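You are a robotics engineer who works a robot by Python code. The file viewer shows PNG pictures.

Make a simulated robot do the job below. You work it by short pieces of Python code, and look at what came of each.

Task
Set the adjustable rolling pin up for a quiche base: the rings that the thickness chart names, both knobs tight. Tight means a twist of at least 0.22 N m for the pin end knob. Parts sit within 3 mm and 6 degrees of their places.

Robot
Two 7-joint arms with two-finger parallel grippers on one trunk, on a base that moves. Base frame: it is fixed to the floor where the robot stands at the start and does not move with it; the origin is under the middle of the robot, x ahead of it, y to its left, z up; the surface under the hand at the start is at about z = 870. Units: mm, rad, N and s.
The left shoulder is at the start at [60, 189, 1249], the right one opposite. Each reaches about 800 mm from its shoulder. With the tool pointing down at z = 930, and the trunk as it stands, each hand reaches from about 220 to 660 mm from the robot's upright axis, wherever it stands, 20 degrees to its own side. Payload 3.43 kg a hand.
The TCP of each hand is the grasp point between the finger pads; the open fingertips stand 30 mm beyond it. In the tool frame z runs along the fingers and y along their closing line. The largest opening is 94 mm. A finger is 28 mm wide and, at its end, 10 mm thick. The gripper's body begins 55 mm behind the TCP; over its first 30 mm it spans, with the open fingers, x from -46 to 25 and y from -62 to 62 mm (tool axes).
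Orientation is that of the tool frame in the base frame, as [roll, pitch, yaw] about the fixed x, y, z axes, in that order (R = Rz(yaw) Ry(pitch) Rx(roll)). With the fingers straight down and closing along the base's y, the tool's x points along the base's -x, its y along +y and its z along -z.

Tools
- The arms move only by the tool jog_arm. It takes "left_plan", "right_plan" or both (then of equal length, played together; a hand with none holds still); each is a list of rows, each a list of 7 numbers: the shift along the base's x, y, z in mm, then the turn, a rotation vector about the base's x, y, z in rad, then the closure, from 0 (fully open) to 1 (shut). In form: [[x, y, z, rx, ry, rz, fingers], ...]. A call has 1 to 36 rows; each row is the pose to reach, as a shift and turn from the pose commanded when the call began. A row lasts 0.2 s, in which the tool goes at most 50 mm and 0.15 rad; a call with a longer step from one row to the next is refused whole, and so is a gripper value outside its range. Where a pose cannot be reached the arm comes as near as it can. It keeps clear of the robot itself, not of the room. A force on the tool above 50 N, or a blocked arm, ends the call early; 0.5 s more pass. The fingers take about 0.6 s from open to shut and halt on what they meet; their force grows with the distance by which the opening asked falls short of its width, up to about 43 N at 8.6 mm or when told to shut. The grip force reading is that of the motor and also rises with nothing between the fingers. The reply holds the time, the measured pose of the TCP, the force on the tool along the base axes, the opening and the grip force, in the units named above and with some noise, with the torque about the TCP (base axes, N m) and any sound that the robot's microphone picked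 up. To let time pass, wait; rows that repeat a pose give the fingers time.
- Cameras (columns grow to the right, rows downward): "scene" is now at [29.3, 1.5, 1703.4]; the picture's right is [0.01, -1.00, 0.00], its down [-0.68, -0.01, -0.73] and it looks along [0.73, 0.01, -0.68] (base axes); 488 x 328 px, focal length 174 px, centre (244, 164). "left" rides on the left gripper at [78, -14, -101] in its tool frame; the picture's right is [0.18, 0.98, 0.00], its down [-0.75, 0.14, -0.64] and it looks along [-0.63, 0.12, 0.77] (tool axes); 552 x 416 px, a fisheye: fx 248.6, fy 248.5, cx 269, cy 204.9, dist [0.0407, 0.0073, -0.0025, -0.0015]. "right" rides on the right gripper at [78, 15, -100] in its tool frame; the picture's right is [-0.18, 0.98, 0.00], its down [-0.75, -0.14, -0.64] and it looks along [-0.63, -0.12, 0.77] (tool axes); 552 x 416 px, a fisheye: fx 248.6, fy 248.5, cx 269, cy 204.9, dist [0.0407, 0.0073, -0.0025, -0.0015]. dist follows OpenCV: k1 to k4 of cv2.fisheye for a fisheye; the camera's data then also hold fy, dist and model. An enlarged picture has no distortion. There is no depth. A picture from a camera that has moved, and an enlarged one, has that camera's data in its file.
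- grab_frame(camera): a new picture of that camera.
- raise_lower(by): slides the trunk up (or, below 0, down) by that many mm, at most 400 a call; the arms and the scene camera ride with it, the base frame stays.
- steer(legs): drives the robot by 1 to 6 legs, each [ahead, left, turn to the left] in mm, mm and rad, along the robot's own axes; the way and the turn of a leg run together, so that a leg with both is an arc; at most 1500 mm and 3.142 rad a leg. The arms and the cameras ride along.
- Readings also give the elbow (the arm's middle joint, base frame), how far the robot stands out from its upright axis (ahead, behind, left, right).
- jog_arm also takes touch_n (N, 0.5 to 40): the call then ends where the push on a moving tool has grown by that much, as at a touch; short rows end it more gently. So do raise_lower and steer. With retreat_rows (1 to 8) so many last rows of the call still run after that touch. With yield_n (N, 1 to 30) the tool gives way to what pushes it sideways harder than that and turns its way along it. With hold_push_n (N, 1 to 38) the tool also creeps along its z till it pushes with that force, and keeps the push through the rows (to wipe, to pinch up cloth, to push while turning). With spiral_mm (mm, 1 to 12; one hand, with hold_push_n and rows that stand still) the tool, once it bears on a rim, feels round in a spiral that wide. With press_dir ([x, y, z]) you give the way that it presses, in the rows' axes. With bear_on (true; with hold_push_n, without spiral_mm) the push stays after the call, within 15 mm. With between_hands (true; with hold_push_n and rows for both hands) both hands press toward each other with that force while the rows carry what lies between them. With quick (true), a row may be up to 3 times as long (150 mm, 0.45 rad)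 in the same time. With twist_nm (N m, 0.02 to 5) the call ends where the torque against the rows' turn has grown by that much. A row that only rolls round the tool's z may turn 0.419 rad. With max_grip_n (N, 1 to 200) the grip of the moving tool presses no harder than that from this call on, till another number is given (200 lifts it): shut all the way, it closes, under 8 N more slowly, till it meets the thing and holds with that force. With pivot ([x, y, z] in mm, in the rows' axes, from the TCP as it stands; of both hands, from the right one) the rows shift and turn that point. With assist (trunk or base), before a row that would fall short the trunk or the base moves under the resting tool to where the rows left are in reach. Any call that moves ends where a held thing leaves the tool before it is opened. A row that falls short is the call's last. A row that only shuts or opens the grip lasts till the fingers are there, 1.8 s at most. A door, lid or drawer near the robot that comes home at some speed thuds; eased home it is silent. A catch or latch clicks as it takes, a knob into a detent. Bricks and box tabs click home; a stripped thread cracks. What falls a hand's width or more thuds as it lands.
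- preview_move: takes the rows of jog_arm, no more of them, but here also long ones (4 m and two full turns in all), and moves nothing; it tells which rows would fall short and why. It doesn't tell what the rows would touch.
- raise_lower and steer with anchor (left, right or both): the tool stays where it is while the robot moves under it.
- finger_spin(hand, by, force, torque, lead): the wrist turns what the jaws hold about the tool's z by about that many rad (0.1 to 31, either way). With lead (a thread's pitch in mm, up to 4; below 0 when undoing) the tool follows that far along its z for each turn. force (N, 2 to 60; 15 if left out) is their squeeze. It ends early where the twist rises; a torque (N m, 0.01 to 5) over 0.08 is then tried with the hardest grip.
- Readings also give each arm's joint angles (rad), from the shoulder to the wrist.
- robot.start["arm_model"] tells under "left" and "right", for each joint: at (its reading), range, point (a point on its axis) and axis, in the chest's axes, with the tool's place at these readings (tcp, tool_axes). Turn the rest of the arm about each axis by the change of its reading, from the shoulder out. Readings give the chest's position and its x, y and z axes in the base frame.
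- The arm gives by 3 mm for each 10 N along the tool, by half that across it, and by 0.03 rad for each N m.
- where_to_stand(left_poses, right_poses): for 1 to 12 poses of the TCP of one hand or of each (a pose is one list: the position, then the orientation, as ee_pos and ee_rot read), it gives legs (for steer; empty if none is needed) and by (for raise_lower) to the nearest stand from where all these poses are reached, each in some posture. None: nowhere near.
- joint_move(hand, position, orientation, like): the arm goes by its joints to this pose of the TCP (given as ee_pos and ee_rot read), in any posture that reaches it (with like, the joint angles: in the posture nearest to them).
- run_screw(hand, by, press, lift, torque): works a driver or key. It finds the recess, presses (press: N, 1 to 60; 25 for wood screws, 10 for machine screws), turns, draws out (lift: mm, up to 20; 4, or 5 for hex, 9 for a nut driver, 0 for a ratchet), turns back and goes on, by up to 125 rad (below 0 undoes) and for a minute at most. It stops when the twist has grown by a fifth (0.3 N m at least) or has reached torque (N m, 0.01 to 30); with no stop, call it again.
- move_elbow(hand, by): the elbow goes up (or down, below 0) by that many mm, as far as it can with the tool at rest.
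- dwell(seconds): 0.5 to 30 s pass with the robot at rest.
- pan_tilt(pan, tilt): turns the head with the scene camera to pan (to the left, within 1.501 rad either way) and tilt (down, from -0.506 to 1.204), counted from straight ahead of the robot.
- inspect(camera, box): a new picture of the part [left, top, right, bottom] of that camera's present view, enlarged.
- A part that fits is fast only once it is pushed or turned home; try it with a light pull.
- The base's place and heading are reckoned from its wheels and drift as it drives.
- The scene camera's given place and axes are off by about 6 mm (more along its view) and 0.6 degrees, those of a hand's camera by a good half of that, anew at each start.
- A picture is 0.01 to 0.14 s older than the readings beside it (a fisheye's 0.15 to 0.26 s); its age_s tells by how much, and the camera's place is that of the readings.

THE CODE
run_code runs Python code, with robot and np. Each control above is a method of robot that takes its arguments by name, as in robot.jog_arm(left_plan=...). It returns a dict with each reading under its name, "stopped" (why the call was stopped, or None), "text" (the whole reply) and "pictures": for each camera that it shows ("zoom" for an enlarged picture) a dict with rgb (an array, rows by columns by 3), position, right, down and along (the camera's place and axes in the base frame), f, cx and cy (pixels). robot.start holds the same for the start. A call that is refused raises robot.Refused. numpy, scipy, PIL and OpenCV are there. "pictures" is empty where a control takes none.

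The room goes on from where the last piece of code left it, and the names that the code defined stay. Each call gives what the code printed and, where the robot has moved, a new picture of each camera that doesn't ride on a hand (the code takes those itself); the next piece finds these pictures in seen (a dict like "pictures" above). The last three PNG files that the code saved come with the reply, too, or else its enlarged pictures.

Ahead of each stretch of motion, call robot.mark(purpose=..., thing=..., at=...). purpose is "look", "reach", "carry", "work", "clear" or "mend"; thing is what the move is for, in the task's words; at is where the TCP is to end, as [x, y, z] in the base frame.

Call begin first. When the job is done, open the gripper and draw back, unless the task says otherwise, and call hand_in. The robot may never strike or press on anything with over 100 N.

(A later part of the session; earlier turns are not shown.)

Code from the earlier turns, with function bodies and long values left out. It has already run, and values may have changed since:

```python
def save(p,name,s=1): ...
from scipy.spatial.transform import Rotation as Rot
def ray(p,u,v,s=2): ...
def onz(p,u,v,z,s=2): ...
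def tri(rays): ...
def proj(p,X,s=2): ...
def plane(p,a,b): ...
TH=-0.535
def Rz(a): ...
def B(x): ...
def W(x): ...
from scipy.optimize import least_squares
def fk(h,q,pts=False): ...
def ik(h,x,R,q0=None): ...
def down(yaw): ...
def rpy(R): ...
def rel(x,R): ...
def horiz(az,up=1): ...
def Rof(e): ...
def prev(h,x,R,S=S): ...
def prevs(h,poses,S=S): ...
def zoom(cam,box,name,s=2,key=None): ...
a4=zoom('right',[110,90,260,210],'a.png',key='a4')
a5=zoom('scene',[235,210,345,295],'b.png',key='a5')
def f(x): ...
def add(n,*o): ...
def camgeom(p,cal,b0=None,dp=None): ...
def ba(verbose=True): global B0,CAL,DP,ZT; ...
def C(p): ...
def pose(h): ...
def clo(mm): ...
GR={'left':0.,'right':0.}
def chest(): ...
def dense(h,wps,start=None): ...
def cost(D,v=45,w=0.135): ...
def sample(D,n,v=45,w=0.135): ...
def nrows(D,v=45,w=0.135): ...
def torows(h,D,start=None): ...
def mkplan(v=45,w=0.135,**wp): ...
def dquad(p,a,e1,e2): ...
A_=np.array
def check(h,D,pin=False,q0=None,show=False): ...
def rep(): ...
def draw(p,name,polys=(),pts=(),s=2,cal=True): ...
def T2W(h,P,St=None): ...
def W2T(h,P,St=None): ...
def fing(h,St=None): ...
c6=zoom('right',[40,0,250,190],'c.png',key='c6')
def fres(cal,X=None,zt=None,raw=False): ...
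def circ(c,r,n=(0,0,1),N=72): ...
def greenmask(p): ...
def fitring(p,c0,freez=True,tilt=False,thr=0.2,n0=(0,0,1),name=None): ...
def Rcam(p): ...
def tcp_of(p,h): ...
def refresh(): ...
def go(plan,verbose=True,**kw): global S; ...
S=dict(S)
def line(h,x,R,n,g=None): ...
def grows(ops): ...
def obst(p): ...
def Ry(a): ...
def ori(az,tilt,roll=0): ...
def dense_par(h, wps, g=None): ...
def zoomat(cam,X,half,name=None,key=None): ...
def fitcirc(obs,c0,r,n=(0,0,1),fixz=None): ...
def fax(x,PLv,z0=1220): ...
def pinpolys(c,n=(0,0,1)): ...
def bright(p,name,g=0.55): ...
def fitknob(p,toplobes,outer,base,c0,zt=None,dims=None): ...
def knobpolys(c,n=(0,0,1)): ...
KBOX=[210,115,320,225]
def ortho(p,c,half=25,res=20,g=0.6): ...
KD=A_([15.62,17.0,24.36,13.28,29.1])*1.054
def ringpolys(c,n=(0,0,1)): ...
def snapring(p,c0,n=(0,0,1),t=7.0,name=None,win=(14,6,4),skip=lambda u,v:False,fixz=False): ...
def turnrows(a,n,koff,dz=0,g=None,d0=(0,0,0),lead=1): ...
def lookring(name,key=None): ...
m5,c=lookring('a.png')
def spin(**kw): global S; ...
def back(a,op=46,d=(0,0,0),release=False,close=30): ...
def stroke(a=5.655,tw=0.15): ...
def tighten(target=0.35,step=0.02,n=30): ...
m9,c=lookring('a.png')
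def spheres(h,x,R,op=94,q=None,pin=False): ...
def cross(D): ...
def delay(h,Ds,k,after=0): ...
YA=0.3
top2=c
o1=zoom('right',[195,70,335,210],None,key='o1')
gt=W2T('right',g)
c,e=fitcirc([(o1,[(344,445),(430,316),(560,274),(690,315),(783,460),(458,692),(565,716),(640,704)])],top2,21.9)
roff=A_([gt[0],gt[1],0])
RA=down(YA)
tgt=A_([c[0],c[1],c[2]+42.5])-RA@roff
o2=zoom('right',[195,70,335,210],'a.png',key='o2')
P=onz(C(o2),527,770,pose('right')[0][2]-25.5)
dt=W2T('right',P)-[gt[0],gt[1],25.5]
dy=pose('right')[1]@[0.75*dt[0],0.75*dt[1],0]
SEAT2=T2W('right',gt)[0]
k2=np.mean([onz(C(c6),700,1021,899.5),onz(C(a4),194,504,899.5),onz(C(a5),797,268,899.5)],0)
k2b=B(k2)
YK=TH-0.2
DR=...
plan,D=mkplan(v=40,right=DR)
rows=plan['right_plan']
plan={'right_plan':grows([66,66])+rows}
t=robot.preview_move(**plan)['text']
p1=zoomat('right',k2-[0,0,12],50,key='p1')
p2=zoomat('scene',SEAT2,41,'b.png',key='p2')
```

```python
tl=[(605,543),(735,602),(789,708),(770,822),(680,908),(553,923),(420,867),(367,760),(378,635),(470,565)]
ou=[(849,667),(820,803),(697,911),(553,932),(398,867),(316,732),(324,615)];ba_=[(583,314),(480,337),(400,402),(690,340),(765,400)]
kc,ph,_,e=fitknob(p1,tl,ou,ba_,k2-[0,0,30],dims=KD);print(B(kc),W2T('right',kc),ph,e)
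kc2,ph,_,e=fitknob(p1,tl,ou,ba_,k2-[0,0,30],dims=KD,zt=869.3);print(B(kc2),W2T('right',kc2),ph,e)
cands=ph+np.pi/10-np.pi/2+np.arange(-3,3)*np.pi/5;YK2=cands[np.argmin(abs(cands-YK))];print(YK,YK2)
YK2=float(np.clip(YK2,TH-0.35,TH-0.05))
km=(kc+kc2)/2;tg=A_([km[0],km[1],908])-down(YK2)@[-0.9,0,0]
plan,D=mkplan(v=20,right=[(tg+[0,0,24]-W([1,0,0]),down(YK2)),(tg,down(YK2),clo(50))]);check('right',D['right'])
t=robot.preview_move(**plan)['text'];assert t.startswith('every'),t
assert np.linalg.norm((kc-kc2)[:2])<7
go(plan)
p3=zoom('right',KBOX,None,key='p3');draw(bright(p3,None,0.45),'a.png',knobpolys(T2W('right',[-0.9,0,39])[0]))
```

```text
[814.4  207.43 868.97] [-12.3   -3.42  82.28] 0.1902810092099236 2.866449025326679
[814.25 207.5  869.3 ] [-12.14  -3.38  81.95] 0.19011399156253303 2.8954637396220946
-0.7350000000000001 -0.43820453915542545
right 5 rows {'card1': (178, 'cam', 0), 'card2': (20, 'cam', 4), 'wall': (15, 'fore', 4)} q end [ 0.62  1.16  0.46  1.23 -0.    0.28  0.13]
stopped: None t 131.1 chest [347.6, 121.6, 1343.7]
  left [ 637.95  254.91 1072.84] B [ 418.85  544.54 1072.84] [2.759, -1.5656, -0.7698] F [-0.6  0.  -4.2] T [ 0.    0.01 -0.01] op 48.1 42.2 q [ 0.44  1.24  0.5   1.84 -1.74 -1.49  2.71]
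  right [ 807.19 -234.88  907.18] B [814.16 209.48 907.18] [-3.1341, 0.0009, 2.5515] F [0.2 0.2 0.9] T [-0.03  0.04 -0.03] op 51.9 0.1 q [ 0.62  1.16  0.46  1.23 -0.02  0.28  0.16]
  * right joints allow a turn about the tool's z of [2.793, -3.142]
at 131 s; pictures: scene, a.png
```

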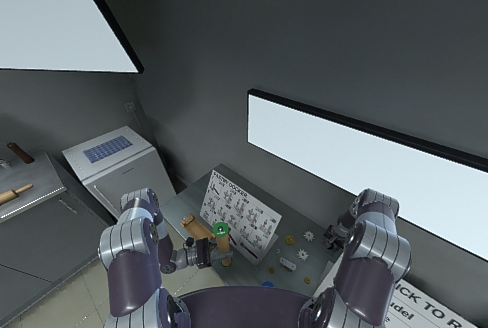

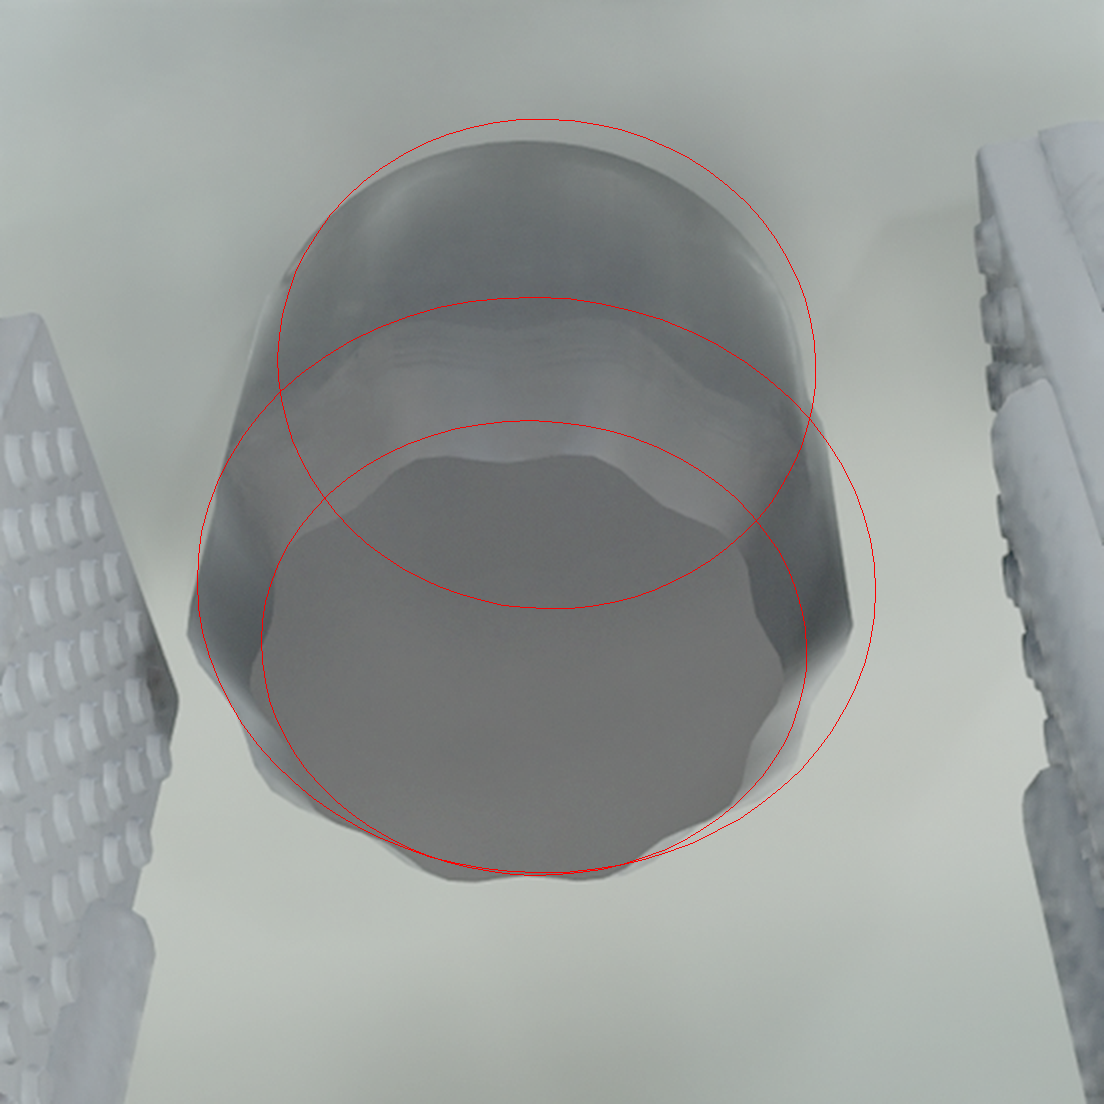

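```python
tl=[(428,457),(590,455),(737,542),(783,680),(735,797),(597,880),(450,881),(310,810),(249,688),(287,545)];ou=[(853,627),(788,778),(266,785),(187,633)];ba_=[(525,141),(420,162),(345,203),(630,161),(710,208)]
c,ph2,_,e=fitknob(p3,tl,ou,ba_,kc,dims=KD);kt=W2T('right',c);print(kt,e)
d=pose('right')[1]@[0.8*(kt[0]+0.9),0.8*(kt[1]+0.1),0];assert np.linalg.norm(d)<4
rv=0.6*Rot.from_matrix(down(YK2)@pose('right')[1].T).as_rotvec()
go(dict(right_plan=[[float(d[0]),float(d[1]),0]+[float(v) for v in rv]+[clo(o)] for o in (46,42,36,31,27,27)]))
p4=zoom('right',KBOX,None,key='p4');draw(bright(p4,None,0.45),'a.png',knobpolys(T2W('right',[-0.9,0,39])[0]))
```

```text
[-2.3  -1.27 39.67] 1.6851190725879217
stopped: None t 132.6 chest [347.6, 121.5, 1343.7]
  left [ 637.96  254.82 1072.83] B [ 418.9   544.47 1072.83] [2.783, -1.5655, -0.7938] F [ 0.2 -1.3 -4.5] T [-0.01 -0.03  0.  ] op 48.1 41.9 q [ 0.44  1.24  0.5   1.84 -1.74 -1.49  2.71]
  right [ 805.69 -237.02  907.09] B [813.95 206.88 907.09] [3.138, -0.0045, 2.5593] F [ 0.3 -0.3  0. ] T [0.01 0.03 0.  ] op 33.4 33.1 q [0.63 1.17 0.46 1.23 0.02 0.29 0.11]
  * left_mean force [-0.2, -0.15, -4.43]
  * right_mean force [-0.29, -0.2, 0.2]
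  * right joints allow a turn about the tool's z of [2.793, -3.142]
at 133 s; pictures: scene, a.png
```

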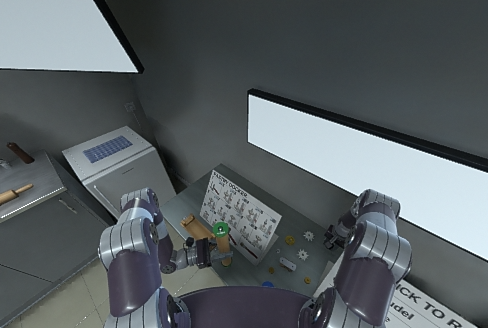

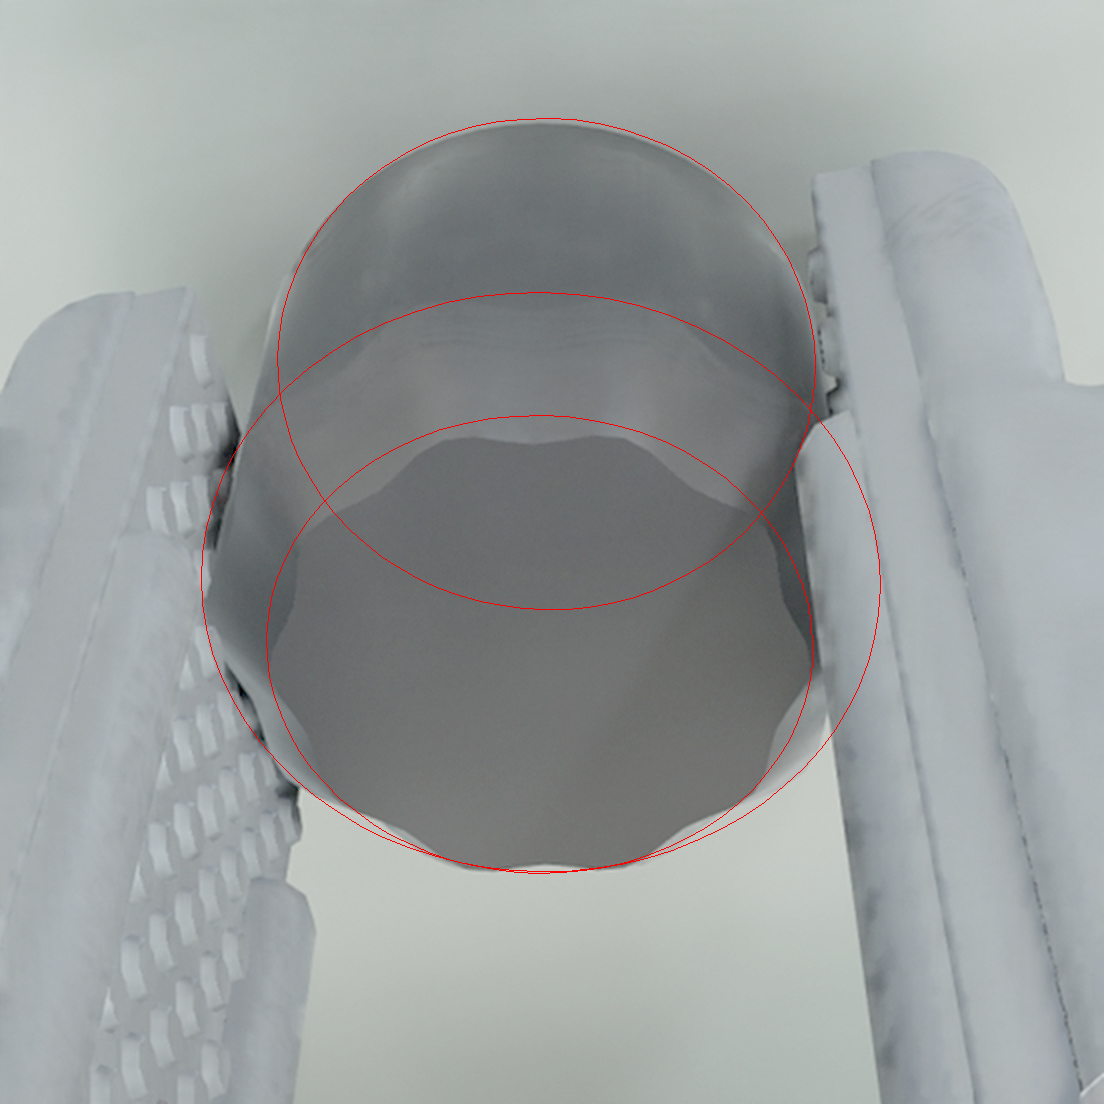

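```python
tl=[(452,437),(618,437),(763,520),(815,665),(755,790),(618,868),(470,869),(330,795),(270,665),(305,530)];ba_=[(545,123),(430,147),(350,197),(650,143),(730,192)]
c,ph2,_,e=fitknob(p4,tl,[],ba_,kc,dims=KD);kt=W2T('right',c);print(kt,e)
koff=A_([kt[0],kt[1],0]);YS=2.35
tb=B(A_([638,252.8,1295])-down(YS)@koff)
DR=dense_par('right',[[0,0,0,YK2,0,0],[810,212,945,YK2,0,0],[785,255,1065,YK2,0,0],[715,310,1200,-0.2,0,0],[570,410,1287,1.0,0,0],[tb[0],tb[1],1295,YS,0,0]])
plan,D=mkplan(v=40,w=0.14,right=DR);check('right',D['right'])
t=robot.preview_move(**plan)['text'];assert t.startswith('every'),t
robot.mark(purpose='carry',thing='second pin end knob',at=[638.,253.,1279.])
go(plan)
q1,c=lookring('a.png',key='q1')
```

```text
[-1.24 -0.07 38.98] 1.9133227492932858
right 29 rows {'card1': (91, 'finger', 10), 'card2': (23, 'cam', 0), 'wall': (15, 'fore', 0)} q end [-0.82  0.28  0.07  1.86 -0.    0.93 -1.36]
stopped: None t 139.5 chest [347.2, 123.9, 1344.0]
  left [ 637.83  256.14 1073.78] B [ 418.11  545.54 1073.78] [3.0713, -1.5676, -1.0821] F [ 0.2 -0.3 -4.7] T [-0.04  0.    0.  ] op 48.1 42.5 q [ 0.44  1.24  0.5   1.84 -1.74 -1.49  2.71]
  right [ 638.56  254.08 1296.64] B [ 419.8   544.14 1296.64] [3.1397, 0.0008, -0.7897] F [ 0.5 -0.8  0.1] T [0.   0.01 0.  ] op 33.4 32.7 q [-0.82  0.18  0.26  1.75  0.    0.96 -1.37]
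  * right joints allow a turn about the tool's z of [4.363, -1.571]
ring [ 635.32  254.24 1229.84] tool [-2.34  2.07 66.8 ] 62 0.02359288980108154
at 140 s; pictures: scene, a.png
```

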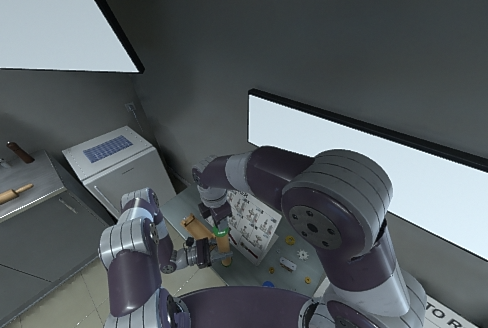

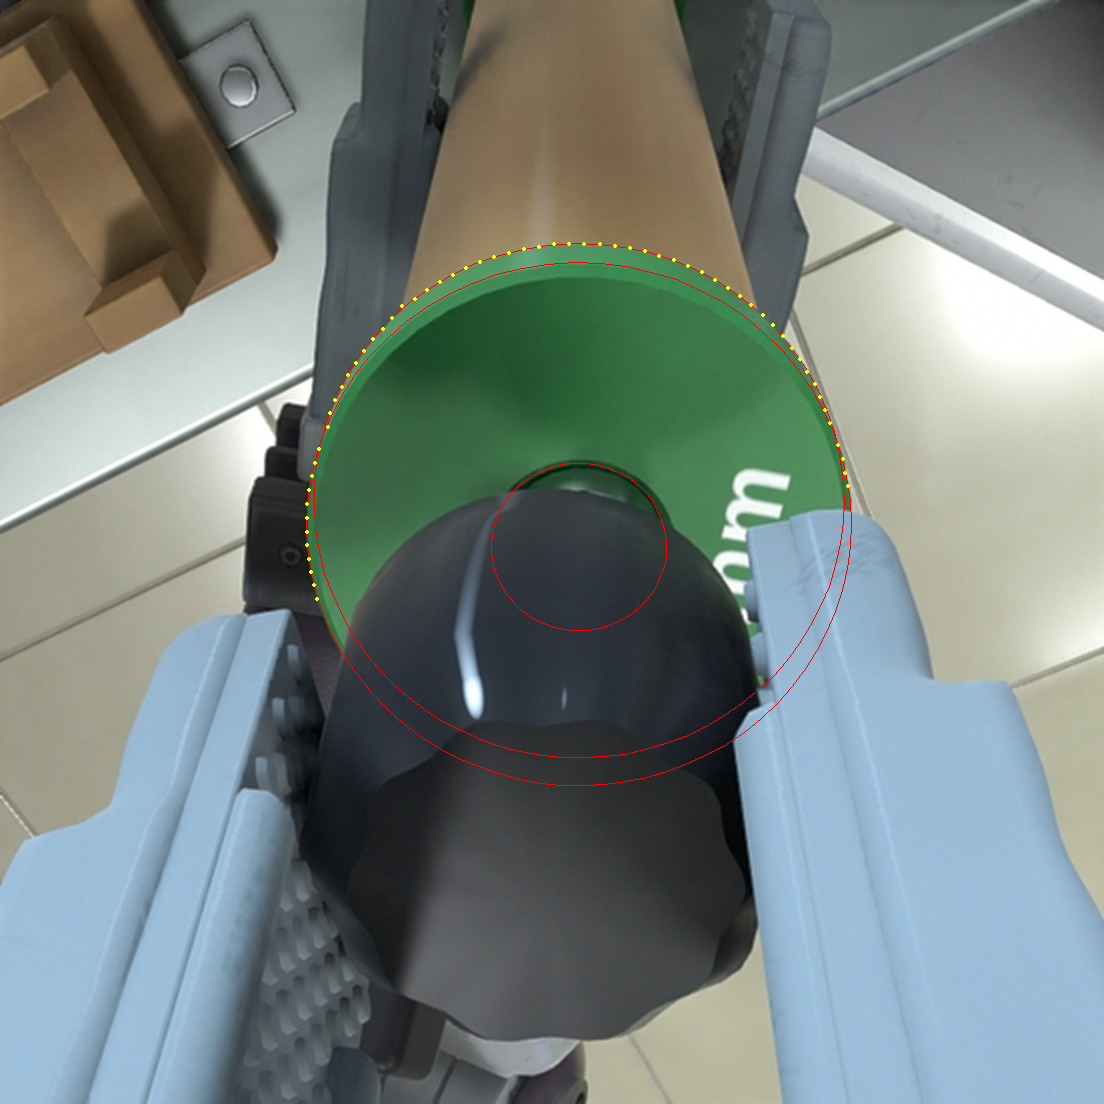

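```python
d=pose('right')[1]@[-0.4,1.8,0]
rows=[[float(d[0]),float(d[1]),-z,0,0,0,GR['right']] for z in (5,10,14,16.5,18,19.5,21,22.5,24,25.5,27)]
go(dict(right_plan=rows),touch_n=3)
q2,c=lookring('a.png',key='q2')
```

```text
stopped: stopped in row 6 (right hand): the force on the tool changed by as much as was asked; the commanded pose now lies on the row's line, as far along as the tool got t 141.2 chest [347.2, 123.9, 1344.0]
  left [ 637.88  256.2  1073.73] B [ 418.13  545.62 1073.73] [2.7885, -1.5678, -0.7992] F [-0.3  0.2 -4.3] T [-0.01  0.02  0.01] op 48.1 42.2 q [ 0.44  1.24  0.5   1.84 -1.74 -1.49  2.71]
  right [ 637.42  251.97 1280.05] B [ 419.89  541.74 1280.05] [3.1375, 0.0014, -0.7921] F [-0.2 -0.3 -0.5] T [0.   0.03 0.01] op 33.4 32.6 q [-0.82  0.19  0.28  1.77  0.    0.9  -1.37]
  * right joints allow a turn about the tool's z of [4.363, -1.571]
  * stopped in row 6 (right hand) the force on the tool changed by as much as was asked; the commanded pose now lies on the row's line, as far along as the tool got
ring [ 635.2   254.45 1229.64] tool [-3.26 -0.37 50.41] 49 0.01939298147916091
at 141 s; pictures: scene, a.png
```

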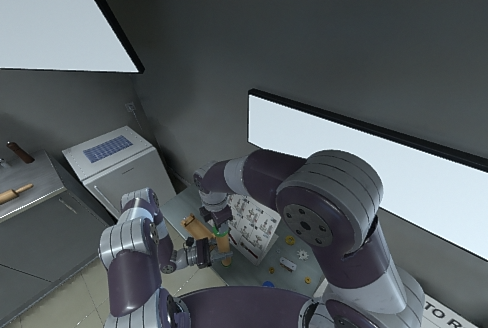

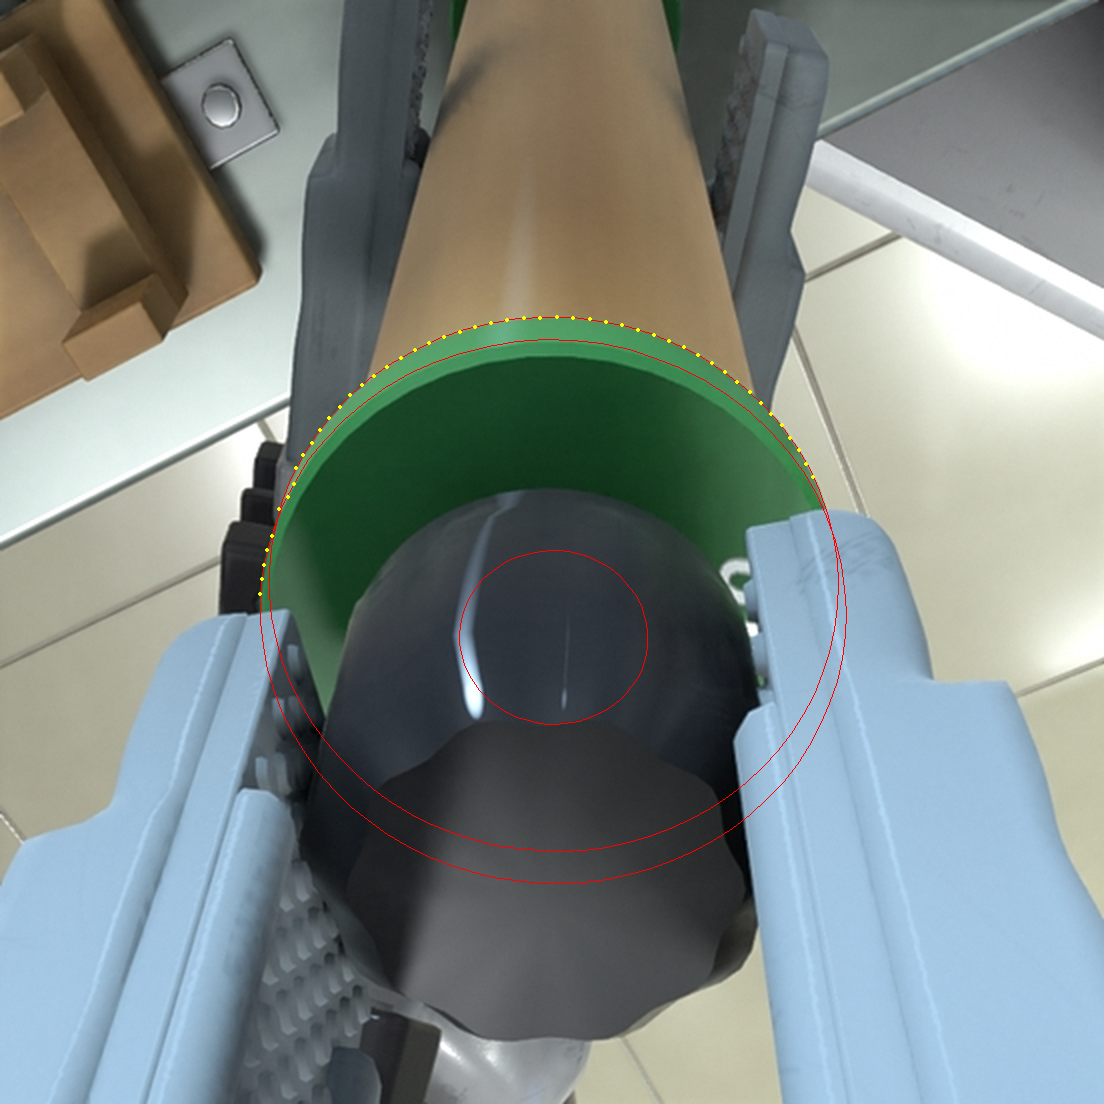

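```python
rows=turnrows(4.15,16,[-0.7,0,0],d0=pose('right')[1]@[-1.3,-0.2,0],lead=3)
t=robot.preview_move(right_plan=rows)['text'];print(t);assert t.startswith('every')
robot.mark(purpose='work',thing='second pin end knob',at=[637.,254.,1270.])
go(dict(right_plan=rows),hold_push_n=5,twist_nm=0.2)
q3,c=lookring('a.png',key='q3')
```

```text
every row is in reach
stopped: None t 145.5 chest [347.2, 123.8, 1344.0]
  left [ 637.11  256.4  1073.31] B [ 417.36  545.4  1073.31] [2.6984, -1.5674, -0.7126] F [ 0.9 -0.5 -7.5] T [-0.07  0.04 -0.01] op 47.8 42.6 q [ 0.44  1.24  0.5   1.84 -1.74 -1.49  2.71]
  right [ 636.36  253.31 1273.96] B [ 418.29  542.36 1273.96] [-3.134, 0.0018, 1.3323] F [-0.9  1.   3.1] T [ 0.05  0.14 -0.01] op 33.5 32.5 q [-0.82  0.18  0.31  1.76  0.01  0.89  2.79]
  * right joints allow a turn about the tool's z of [0.175, -5.76]
ring [ 636.07  252.05 1229.11] tool [-1.21  0.36 44.85] 47 0.01788432507287041
at 146 s; pictures: scene, a.png
```

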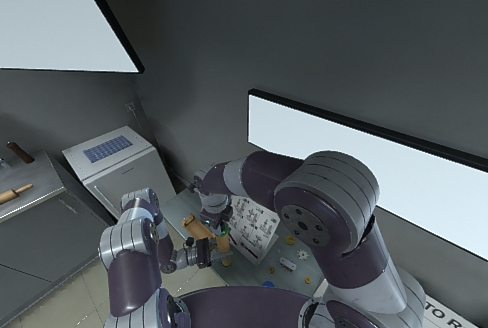

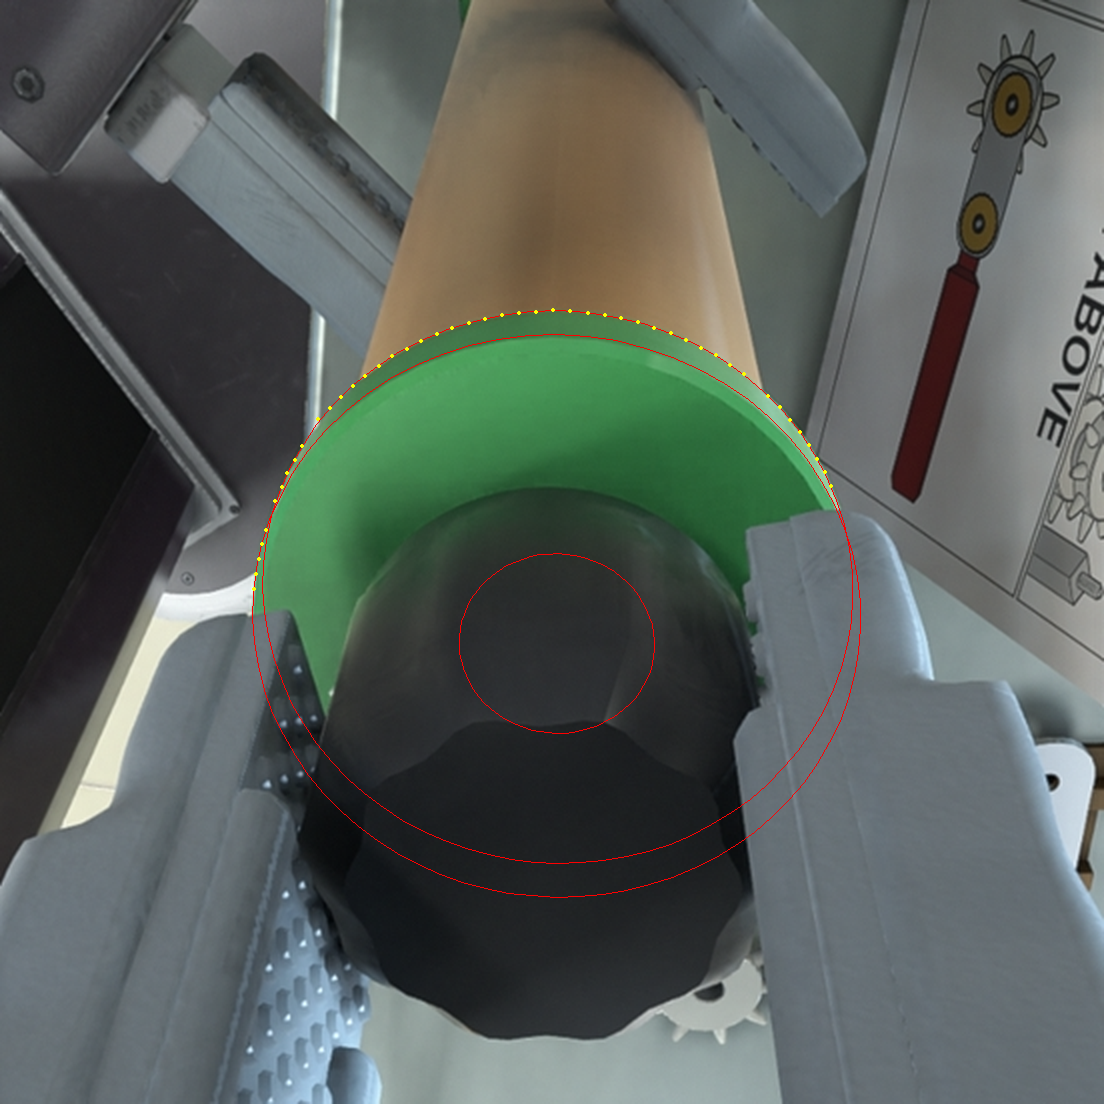

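```python
tot=0
for i in range(3):
    q7=S['right_joint angles'][6]
    back(q7+2.8,release=True,d=(0,0,0.8) if i==0 else (0,0,0));_,c=lookring(None)
    if np.linalg.norm(W2T('right',c)[:2]-[-1.2,0])>2.5: print('off centre');break
    a0_=S['right_joint angles'][6];stroke(5.62);tot+=S['right_joint angles'][6]-a0_
    q4,c=lookring('a.png')
    if S['stopped']: break
print('rolled',tot)
```

```text
ring [ 635.24  252.62 1229.1 ] tool [-0.92 -0.27 43.93] 49 0.018547334100816215
stopped: None t 153.5 chest [347.4, 123.7, 1344.0]
  left [ 637.05  256.96 1073.39] B [ 417.03  545.85 1073.39] [-2.9271, -1.5678, -1.3705] F [ 1.2 -1.1 -5.5] T [-0.05 -0.04  0.  ] op 47.8 41.9 q [ 0.44  1.24  0.5   1.84 -1.74 -1.49  2.71]
  right [ 635.89  253.2  1272.  ] B [ 417.94  542.02 1272.  ] [-3.1371, 0.0017, 1.3132] F [-0.6 -0.3 -0.1] T [0.05 0.14 0.  ] op 34.0 16.5 q [-0.82  0.16  0.36  1.73  0.    0.89  2.82]
  * right joints allow a turn about the tool's z of [0.175, -5.76]
ring [ 635.57  252.33 1229.51] tool [-0.85  0.1  42.49] 48 0.018872236036731493
ring [ 634.52  255.08 1227.88] tool [-1.7  -0.63 43.34] 47 0.01795053321565021
stopped: None t 161.8 chest [347.1, 123.8, 1344.0]
  left [ 637.31  256.67 1072.52] B [ 417.39  545.73 1072.52] [-2.9897, -1.5601, -1.3066] F [-0.3 -0.6 -6. ] T [ 0.11  0.03 -0.04] op 47.8 42.2 q [ 0.43  1.24  0.5   1.84 -1.74 -1.48  2.71]
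  right [ 635.71  253.08 1271.1 ] B [ 417.85  541.83 1271.1 ] [-3.137, 0.0017, 1.3081] F [-0.5  1.6  1.9] T [0.09 0.04 0.  ] op 34.0 21.7 q [-0.82  0.15  0.38  1.72  0.    0.89  2.82]
  * right joints allow a turn about the tool's z of [0.175, -5.76]
ring [ 634.79  251.91 1229.34] tool [-1.3  -0.39 41.77] 47 0.013871999432492288
ring [ 633.44  254.04 1229.11] tool [-1.38 -0.43 41.98] 47 0.018537226835494636
stopped: None t 170.0 chest [347.3, 123.9, 1344.0]
  left [ 638.5   258.13 1073.08] B [ 417.67  547.59 1073.08] [2.7407, -1.5637, -0.754] F [ 0.6  0.6 -4.5] T [-0.04  0.02 -0.02] op 47.8 42.7 q [ 0.44  1.24  0.5   1.84 -1.74 -1.49  2.71]
  right [ 634.76  255.27 1269.66] B [ 415.92  543.23 1269.66] [-3.1409, 0.0006, 1.3143] F [-0.1 -0.2  0. ] T [ 0.01 -0.08  0.02] op 33.9 21.1 q [-0.83  0.15  0.4   1.71 -0.    0.89  2.82]
  * right joints allow a turn about the tool's z of [0.175, -5.76]
ring [ 634.17  254.1  1229.12] tool [-1.26 -0.24 40.54] 45 0.014414596031702587
rolled 16.873
at 170 s; pictures: scene, a.png
```

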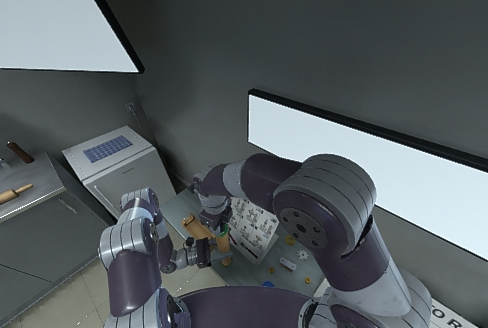

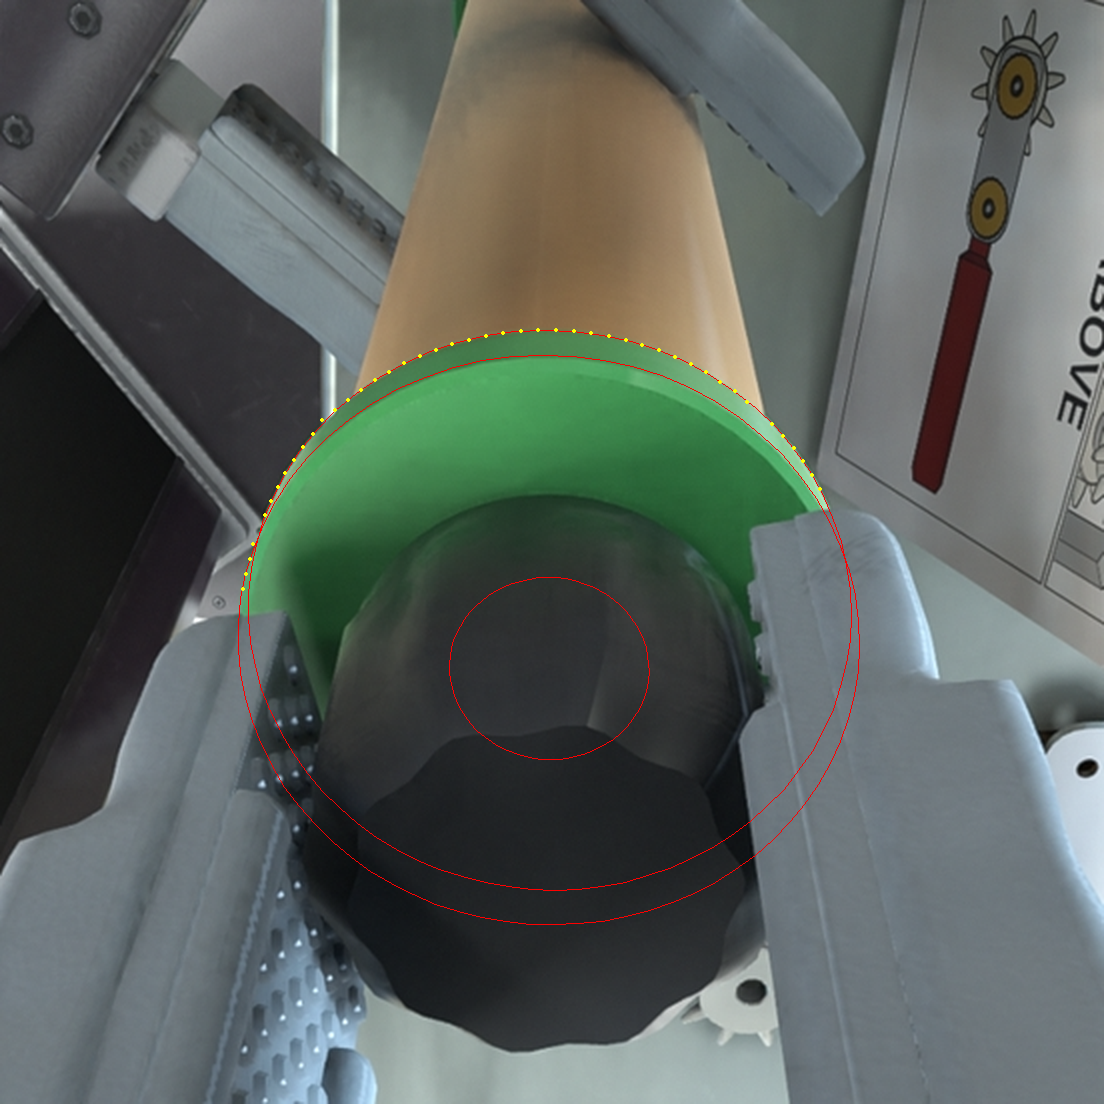

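```python
back(S['right_joint angles'][6]+2.8,release=True)
ang=np.cumsum([0.38]*7+[0.25,0.15]+[0.09]*24)
rows=[[0,0,float(-1.25*a/2/np.pi),0,0,float(-a),GR['right']] for a in ang]
t=robot.preview_move(right_plan=rows)['text'];assert t.startswith('every'),t
a0_=S['right_joint angles'][6]
go(dict(right_plan=rows),twist_nm=0.13);print('rolled',S['right_joint angles'][6]-a0_)
q5,c=lookring('a.png')
```

```text
stopped: None t 182.1 chest [347.0, 123.3, 1347.6]
  left [ 638.38  258.14 1073.09] B [ 417.56  547.54 1073.09] [2.7665, -1.564, -0.7792] F [-1.2  0.1 -4. ] T [-0.1   0.01  0.01] op 47.8 42.2 q [ 0.44  1.25  0.5   1.83 -1.74 -1.49  2.71]
  right [ 635.24  256.1  1268.6 ] B [ 415.91  544.19 1268.6 ] [-3.1407, 0.0037, 1.7173] F [ 0.1 -0.1  0.3] T [ 0.03 -0.08  0.01] op 34.1 20.8 q [-0.83  0.15  0.41  1.71 -0.    0.88  2.42]
  * right joints allow a turn about the tool's z of [0.524, -5.411]
rolled 5.225
ring [ 635.13  255.05 1228.98] tool [-0.88 -0.23 39.63] 43 0.015614143971902195
at 182 s; pictures: scene, a.png
```

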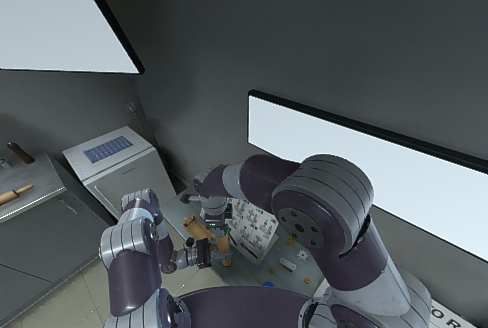

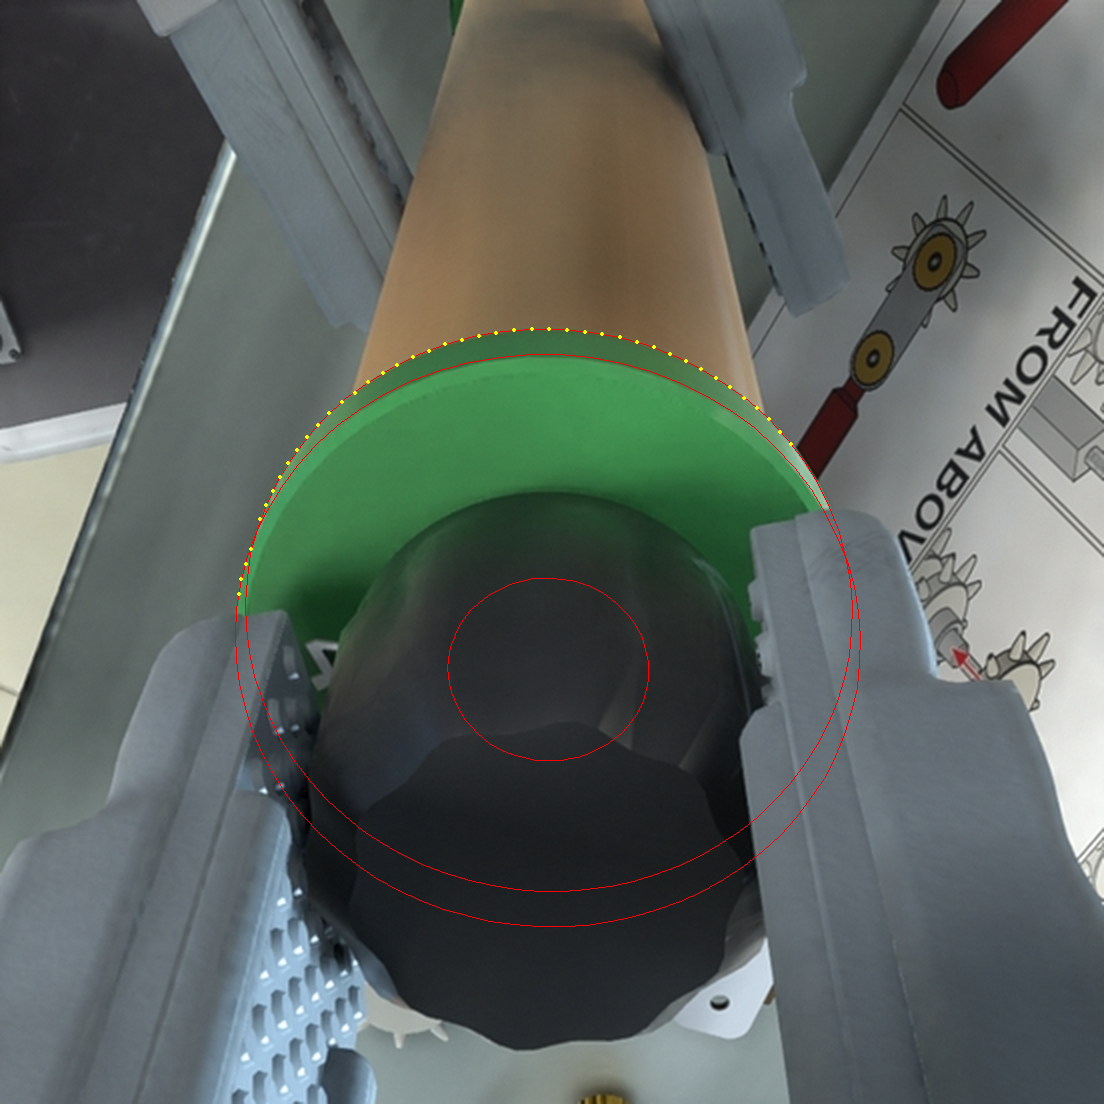

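```python
def gap(p,cring,far,near):
    q=C(p);out=[]
    # height at which the knob's far top lobes / near base edge lie on circles round the ring's axis
    for pts,r,h in ((far,KD[3],KD[4]),(near,KD[0],0)):
        s=least_squares(lambda z:[np.linalg.norm((onz(q,u,v,z[0]+h)-cring)[:2])-r for u,v in pts],[cring[2]+2]);out.append(round(s.x[0]-cring[2],2))
    return out
sk=lambda u,v:v>600 or (u>600 and v>490)
for nm,p,far,near in (('k1 start',m5,[(450,1028),(575,1032)],[(550,488)]),('k1 tight',m9,[(450,1016),(568,1029)],[(550,477)]),('k2 start',q3,[(495,1038),(605,1038)],[(550,488)]),('k2 3 strokes',q4,[(515,1052),(628,1045)],[(550,494)]),('k2 now',q5,[(522,1050),(635,1041)],[(550,492)])):
    St=p['S'];c,_,_=snapring(p,T2W('right',[-1,0,St['right_ee_pos'][2]-1228.5],St)[0],win=(30,10,4),skip=sk);print(nm,W2T('right',c,St),gap(p,c,far,near))
```

```text
k1 start [-2.55  0.24 46.83] [np.float64(5.51), np.float64(4.12)]
k1 tight [-0.96 -0.11 41.75] [np.float64(1.22), np.float64(0.65)]
k2 start [-1.21  0.36 44.84] [np.float64(5.52), np.float64(5.51)]
k2 3 strokes [-1.27 -0.24 40.57] [np.float64(2.57), np.float64(2.1)]
k2 now [-0.89 -0.24 39.68] [np.float64(1.79), np.float64(1.66)]
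at 182 s; pictures: none, as the robot has not moved
```

```python
back(4.4,release=True)
a0_=S['right_joint angles'][6]
for n in (30,16):
    rows=[[0,0,float(-1.25*a/2/np.pi),0,0,float(-a),GR['right']] for a in np.cumsum([0.1]*n)]
    t=robot.preview_move(right_plan=rows)['text'];assert t.startswith('every'),t
    go(dict(right_plan=rows),twist_nm=0.13);print('rolled',S['right_joint angles'][6]-a0_)
    if S['stopped']: break
q6,c=lookring('a.png')
```

```text
stopped: stopped in row 6 (right hand): the torque grew by the amount asked; the commanded pose is now the measured one t 188.0 chest [347.0, 123.5, 1347.6]
  left [ 638.15  257.68 1073.28] B [ 417.6   547.03 1073.28] [2.3385, -1.5654, -0.3452] F [-0.4  0.2 -4.3] T [-0.14  0.01  0.12] op 48.0 42.4 q [ 0.44  1.25  0.5   1.83 -1.74 -1.49  2.71]
  right [ 636.02  254.24 1269.46] B [ 417.53  542.99 1269.46] [3.1354, 0.0032, -0.5861] F [-0.4 -0.6  0.8] T [ 0.06 -0.01 -0.13] op 34.1 21.6 q [-0.83  0.15  0.41  1.7   0.    0.88 -1.56]
  * right joints allow a turn about the tool's z of [4.538, -1.396]
  * stopped in row 6 (right hand) the torque grew by the amount asked; the commanded pose is now the measured one
rolled 0.41900000000000004
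ring [ 634.57  255.34 1229.47] tool [-1.68 -0.36 40.  ] 44 0.01876735296236376
at 188 s; pictures: scene, a.png
```

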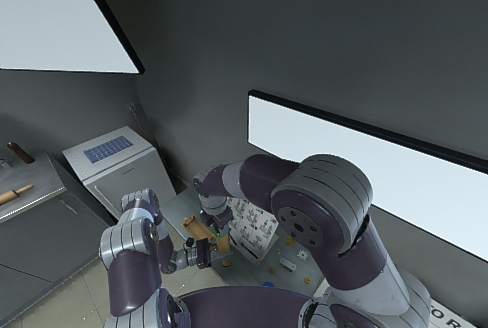

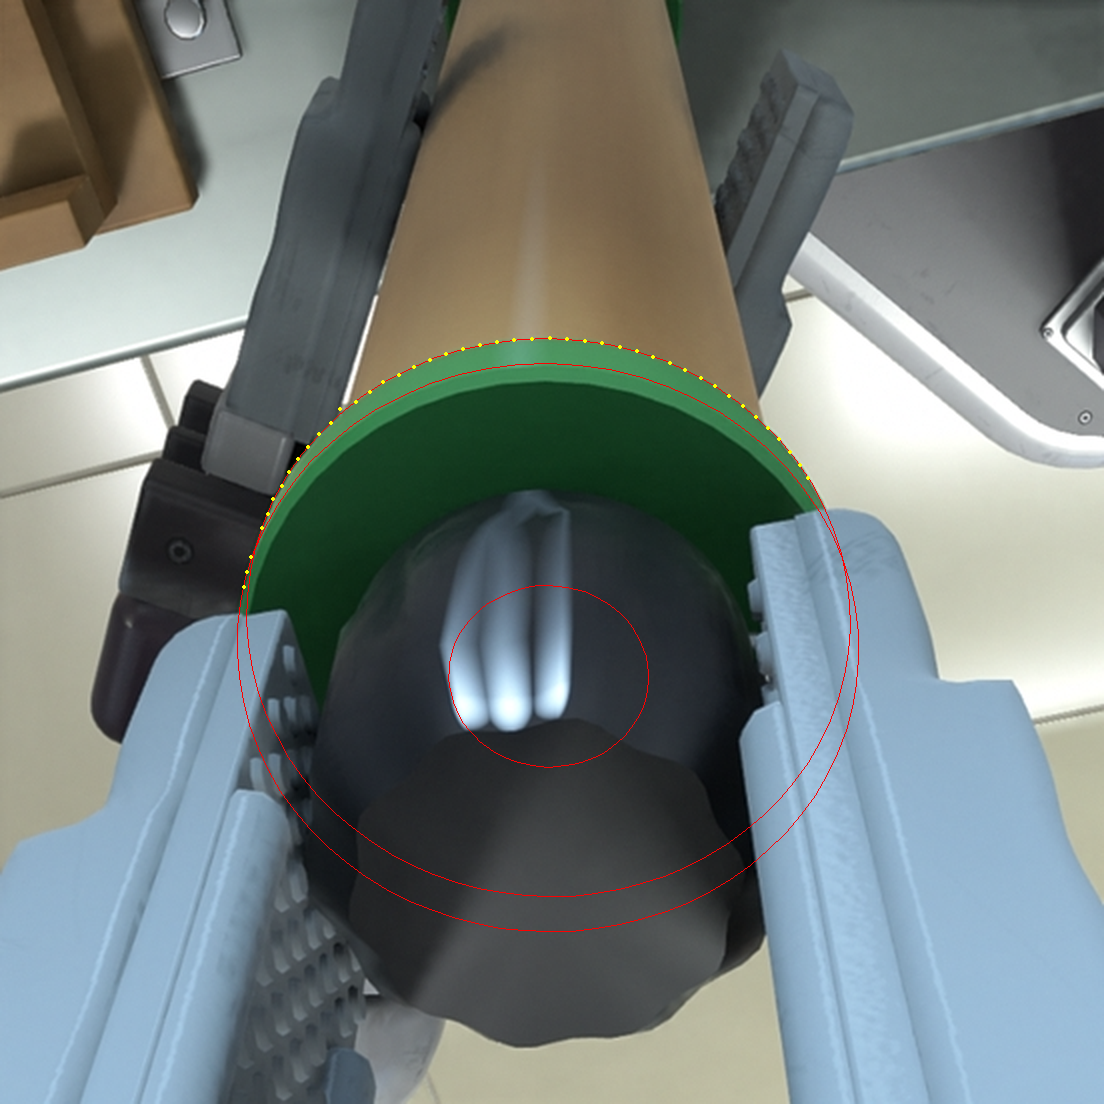

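```python
go(dict(right_plan=[[0,0,0,0,0,-a,1.0] for a in (0.01,0.03,0.05,0.05)]),verbose=False)
for i in range(14):
    tq=(S['right_torque'][2]-S['left_torque'][2])/2;print(S['clock'],S['right_joint angles'][6],S['right_torque'][2],S['left_torque'][2],S['stopped'],[k for k in S if k not in robot.start and 'mean' not in k and 'allow' not in k])
    if tq>=0.37 or S['stopped']: break
    a=float(np.clip((0.43-tq)*0.17,0.02,0.06))
    go(dict(right_plan=[[0,0,0,0,0,-a*t,1.0] for t in (0.5,1)]),verbose=False)
rep();q7_,c=lookring('a.png')
```

```text
188.8 -1.524 0.21 -0.2 None []
189.7 -1.487 0.18 -0.23 None []
190.4 -1.457 0.2 -0.22 None []
191.2 -1.419 0.25 -0.28 None []
191.9 -1.393 0.32 -0.33 None []
192.5 -1.368 0.36 -0.38 None []
stopped: None t 192.5 chest [346.9, 123.4, 1347.6]
  left [ 636.33  255.75 1072.57] B [ 417.03  544.44 1072.57] [2.6155, -1.5629, -0.6388] F [-0.5  1.2 -6.2] T [-0.05 -0.03 -0.38] op 48.2 42.4 q [ 0.44  1.25  0.49  1.83 -1.75 -1.48  2.72]
  right [ 635.94  255.48 1269.01] B [ 416.82  544.01 1269.01] [3.1368, 0.0036, -0.7834] F [ 0.4 -0.2  1.9] T [-0.05 -0.04  0.36] op 34.1 41.3 q [-0.83  0.15  0.41  1.7   0.01  0.88 -1.37]
  * right joints allow a turn about the tool's z of [4.363, -1.571]
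ring [ 634.72  256.86 1229.02] tool [-1.69 -0.31 40.  ] 45 0.01252103237393598
at 192 s; pictures: scene, a.png
```

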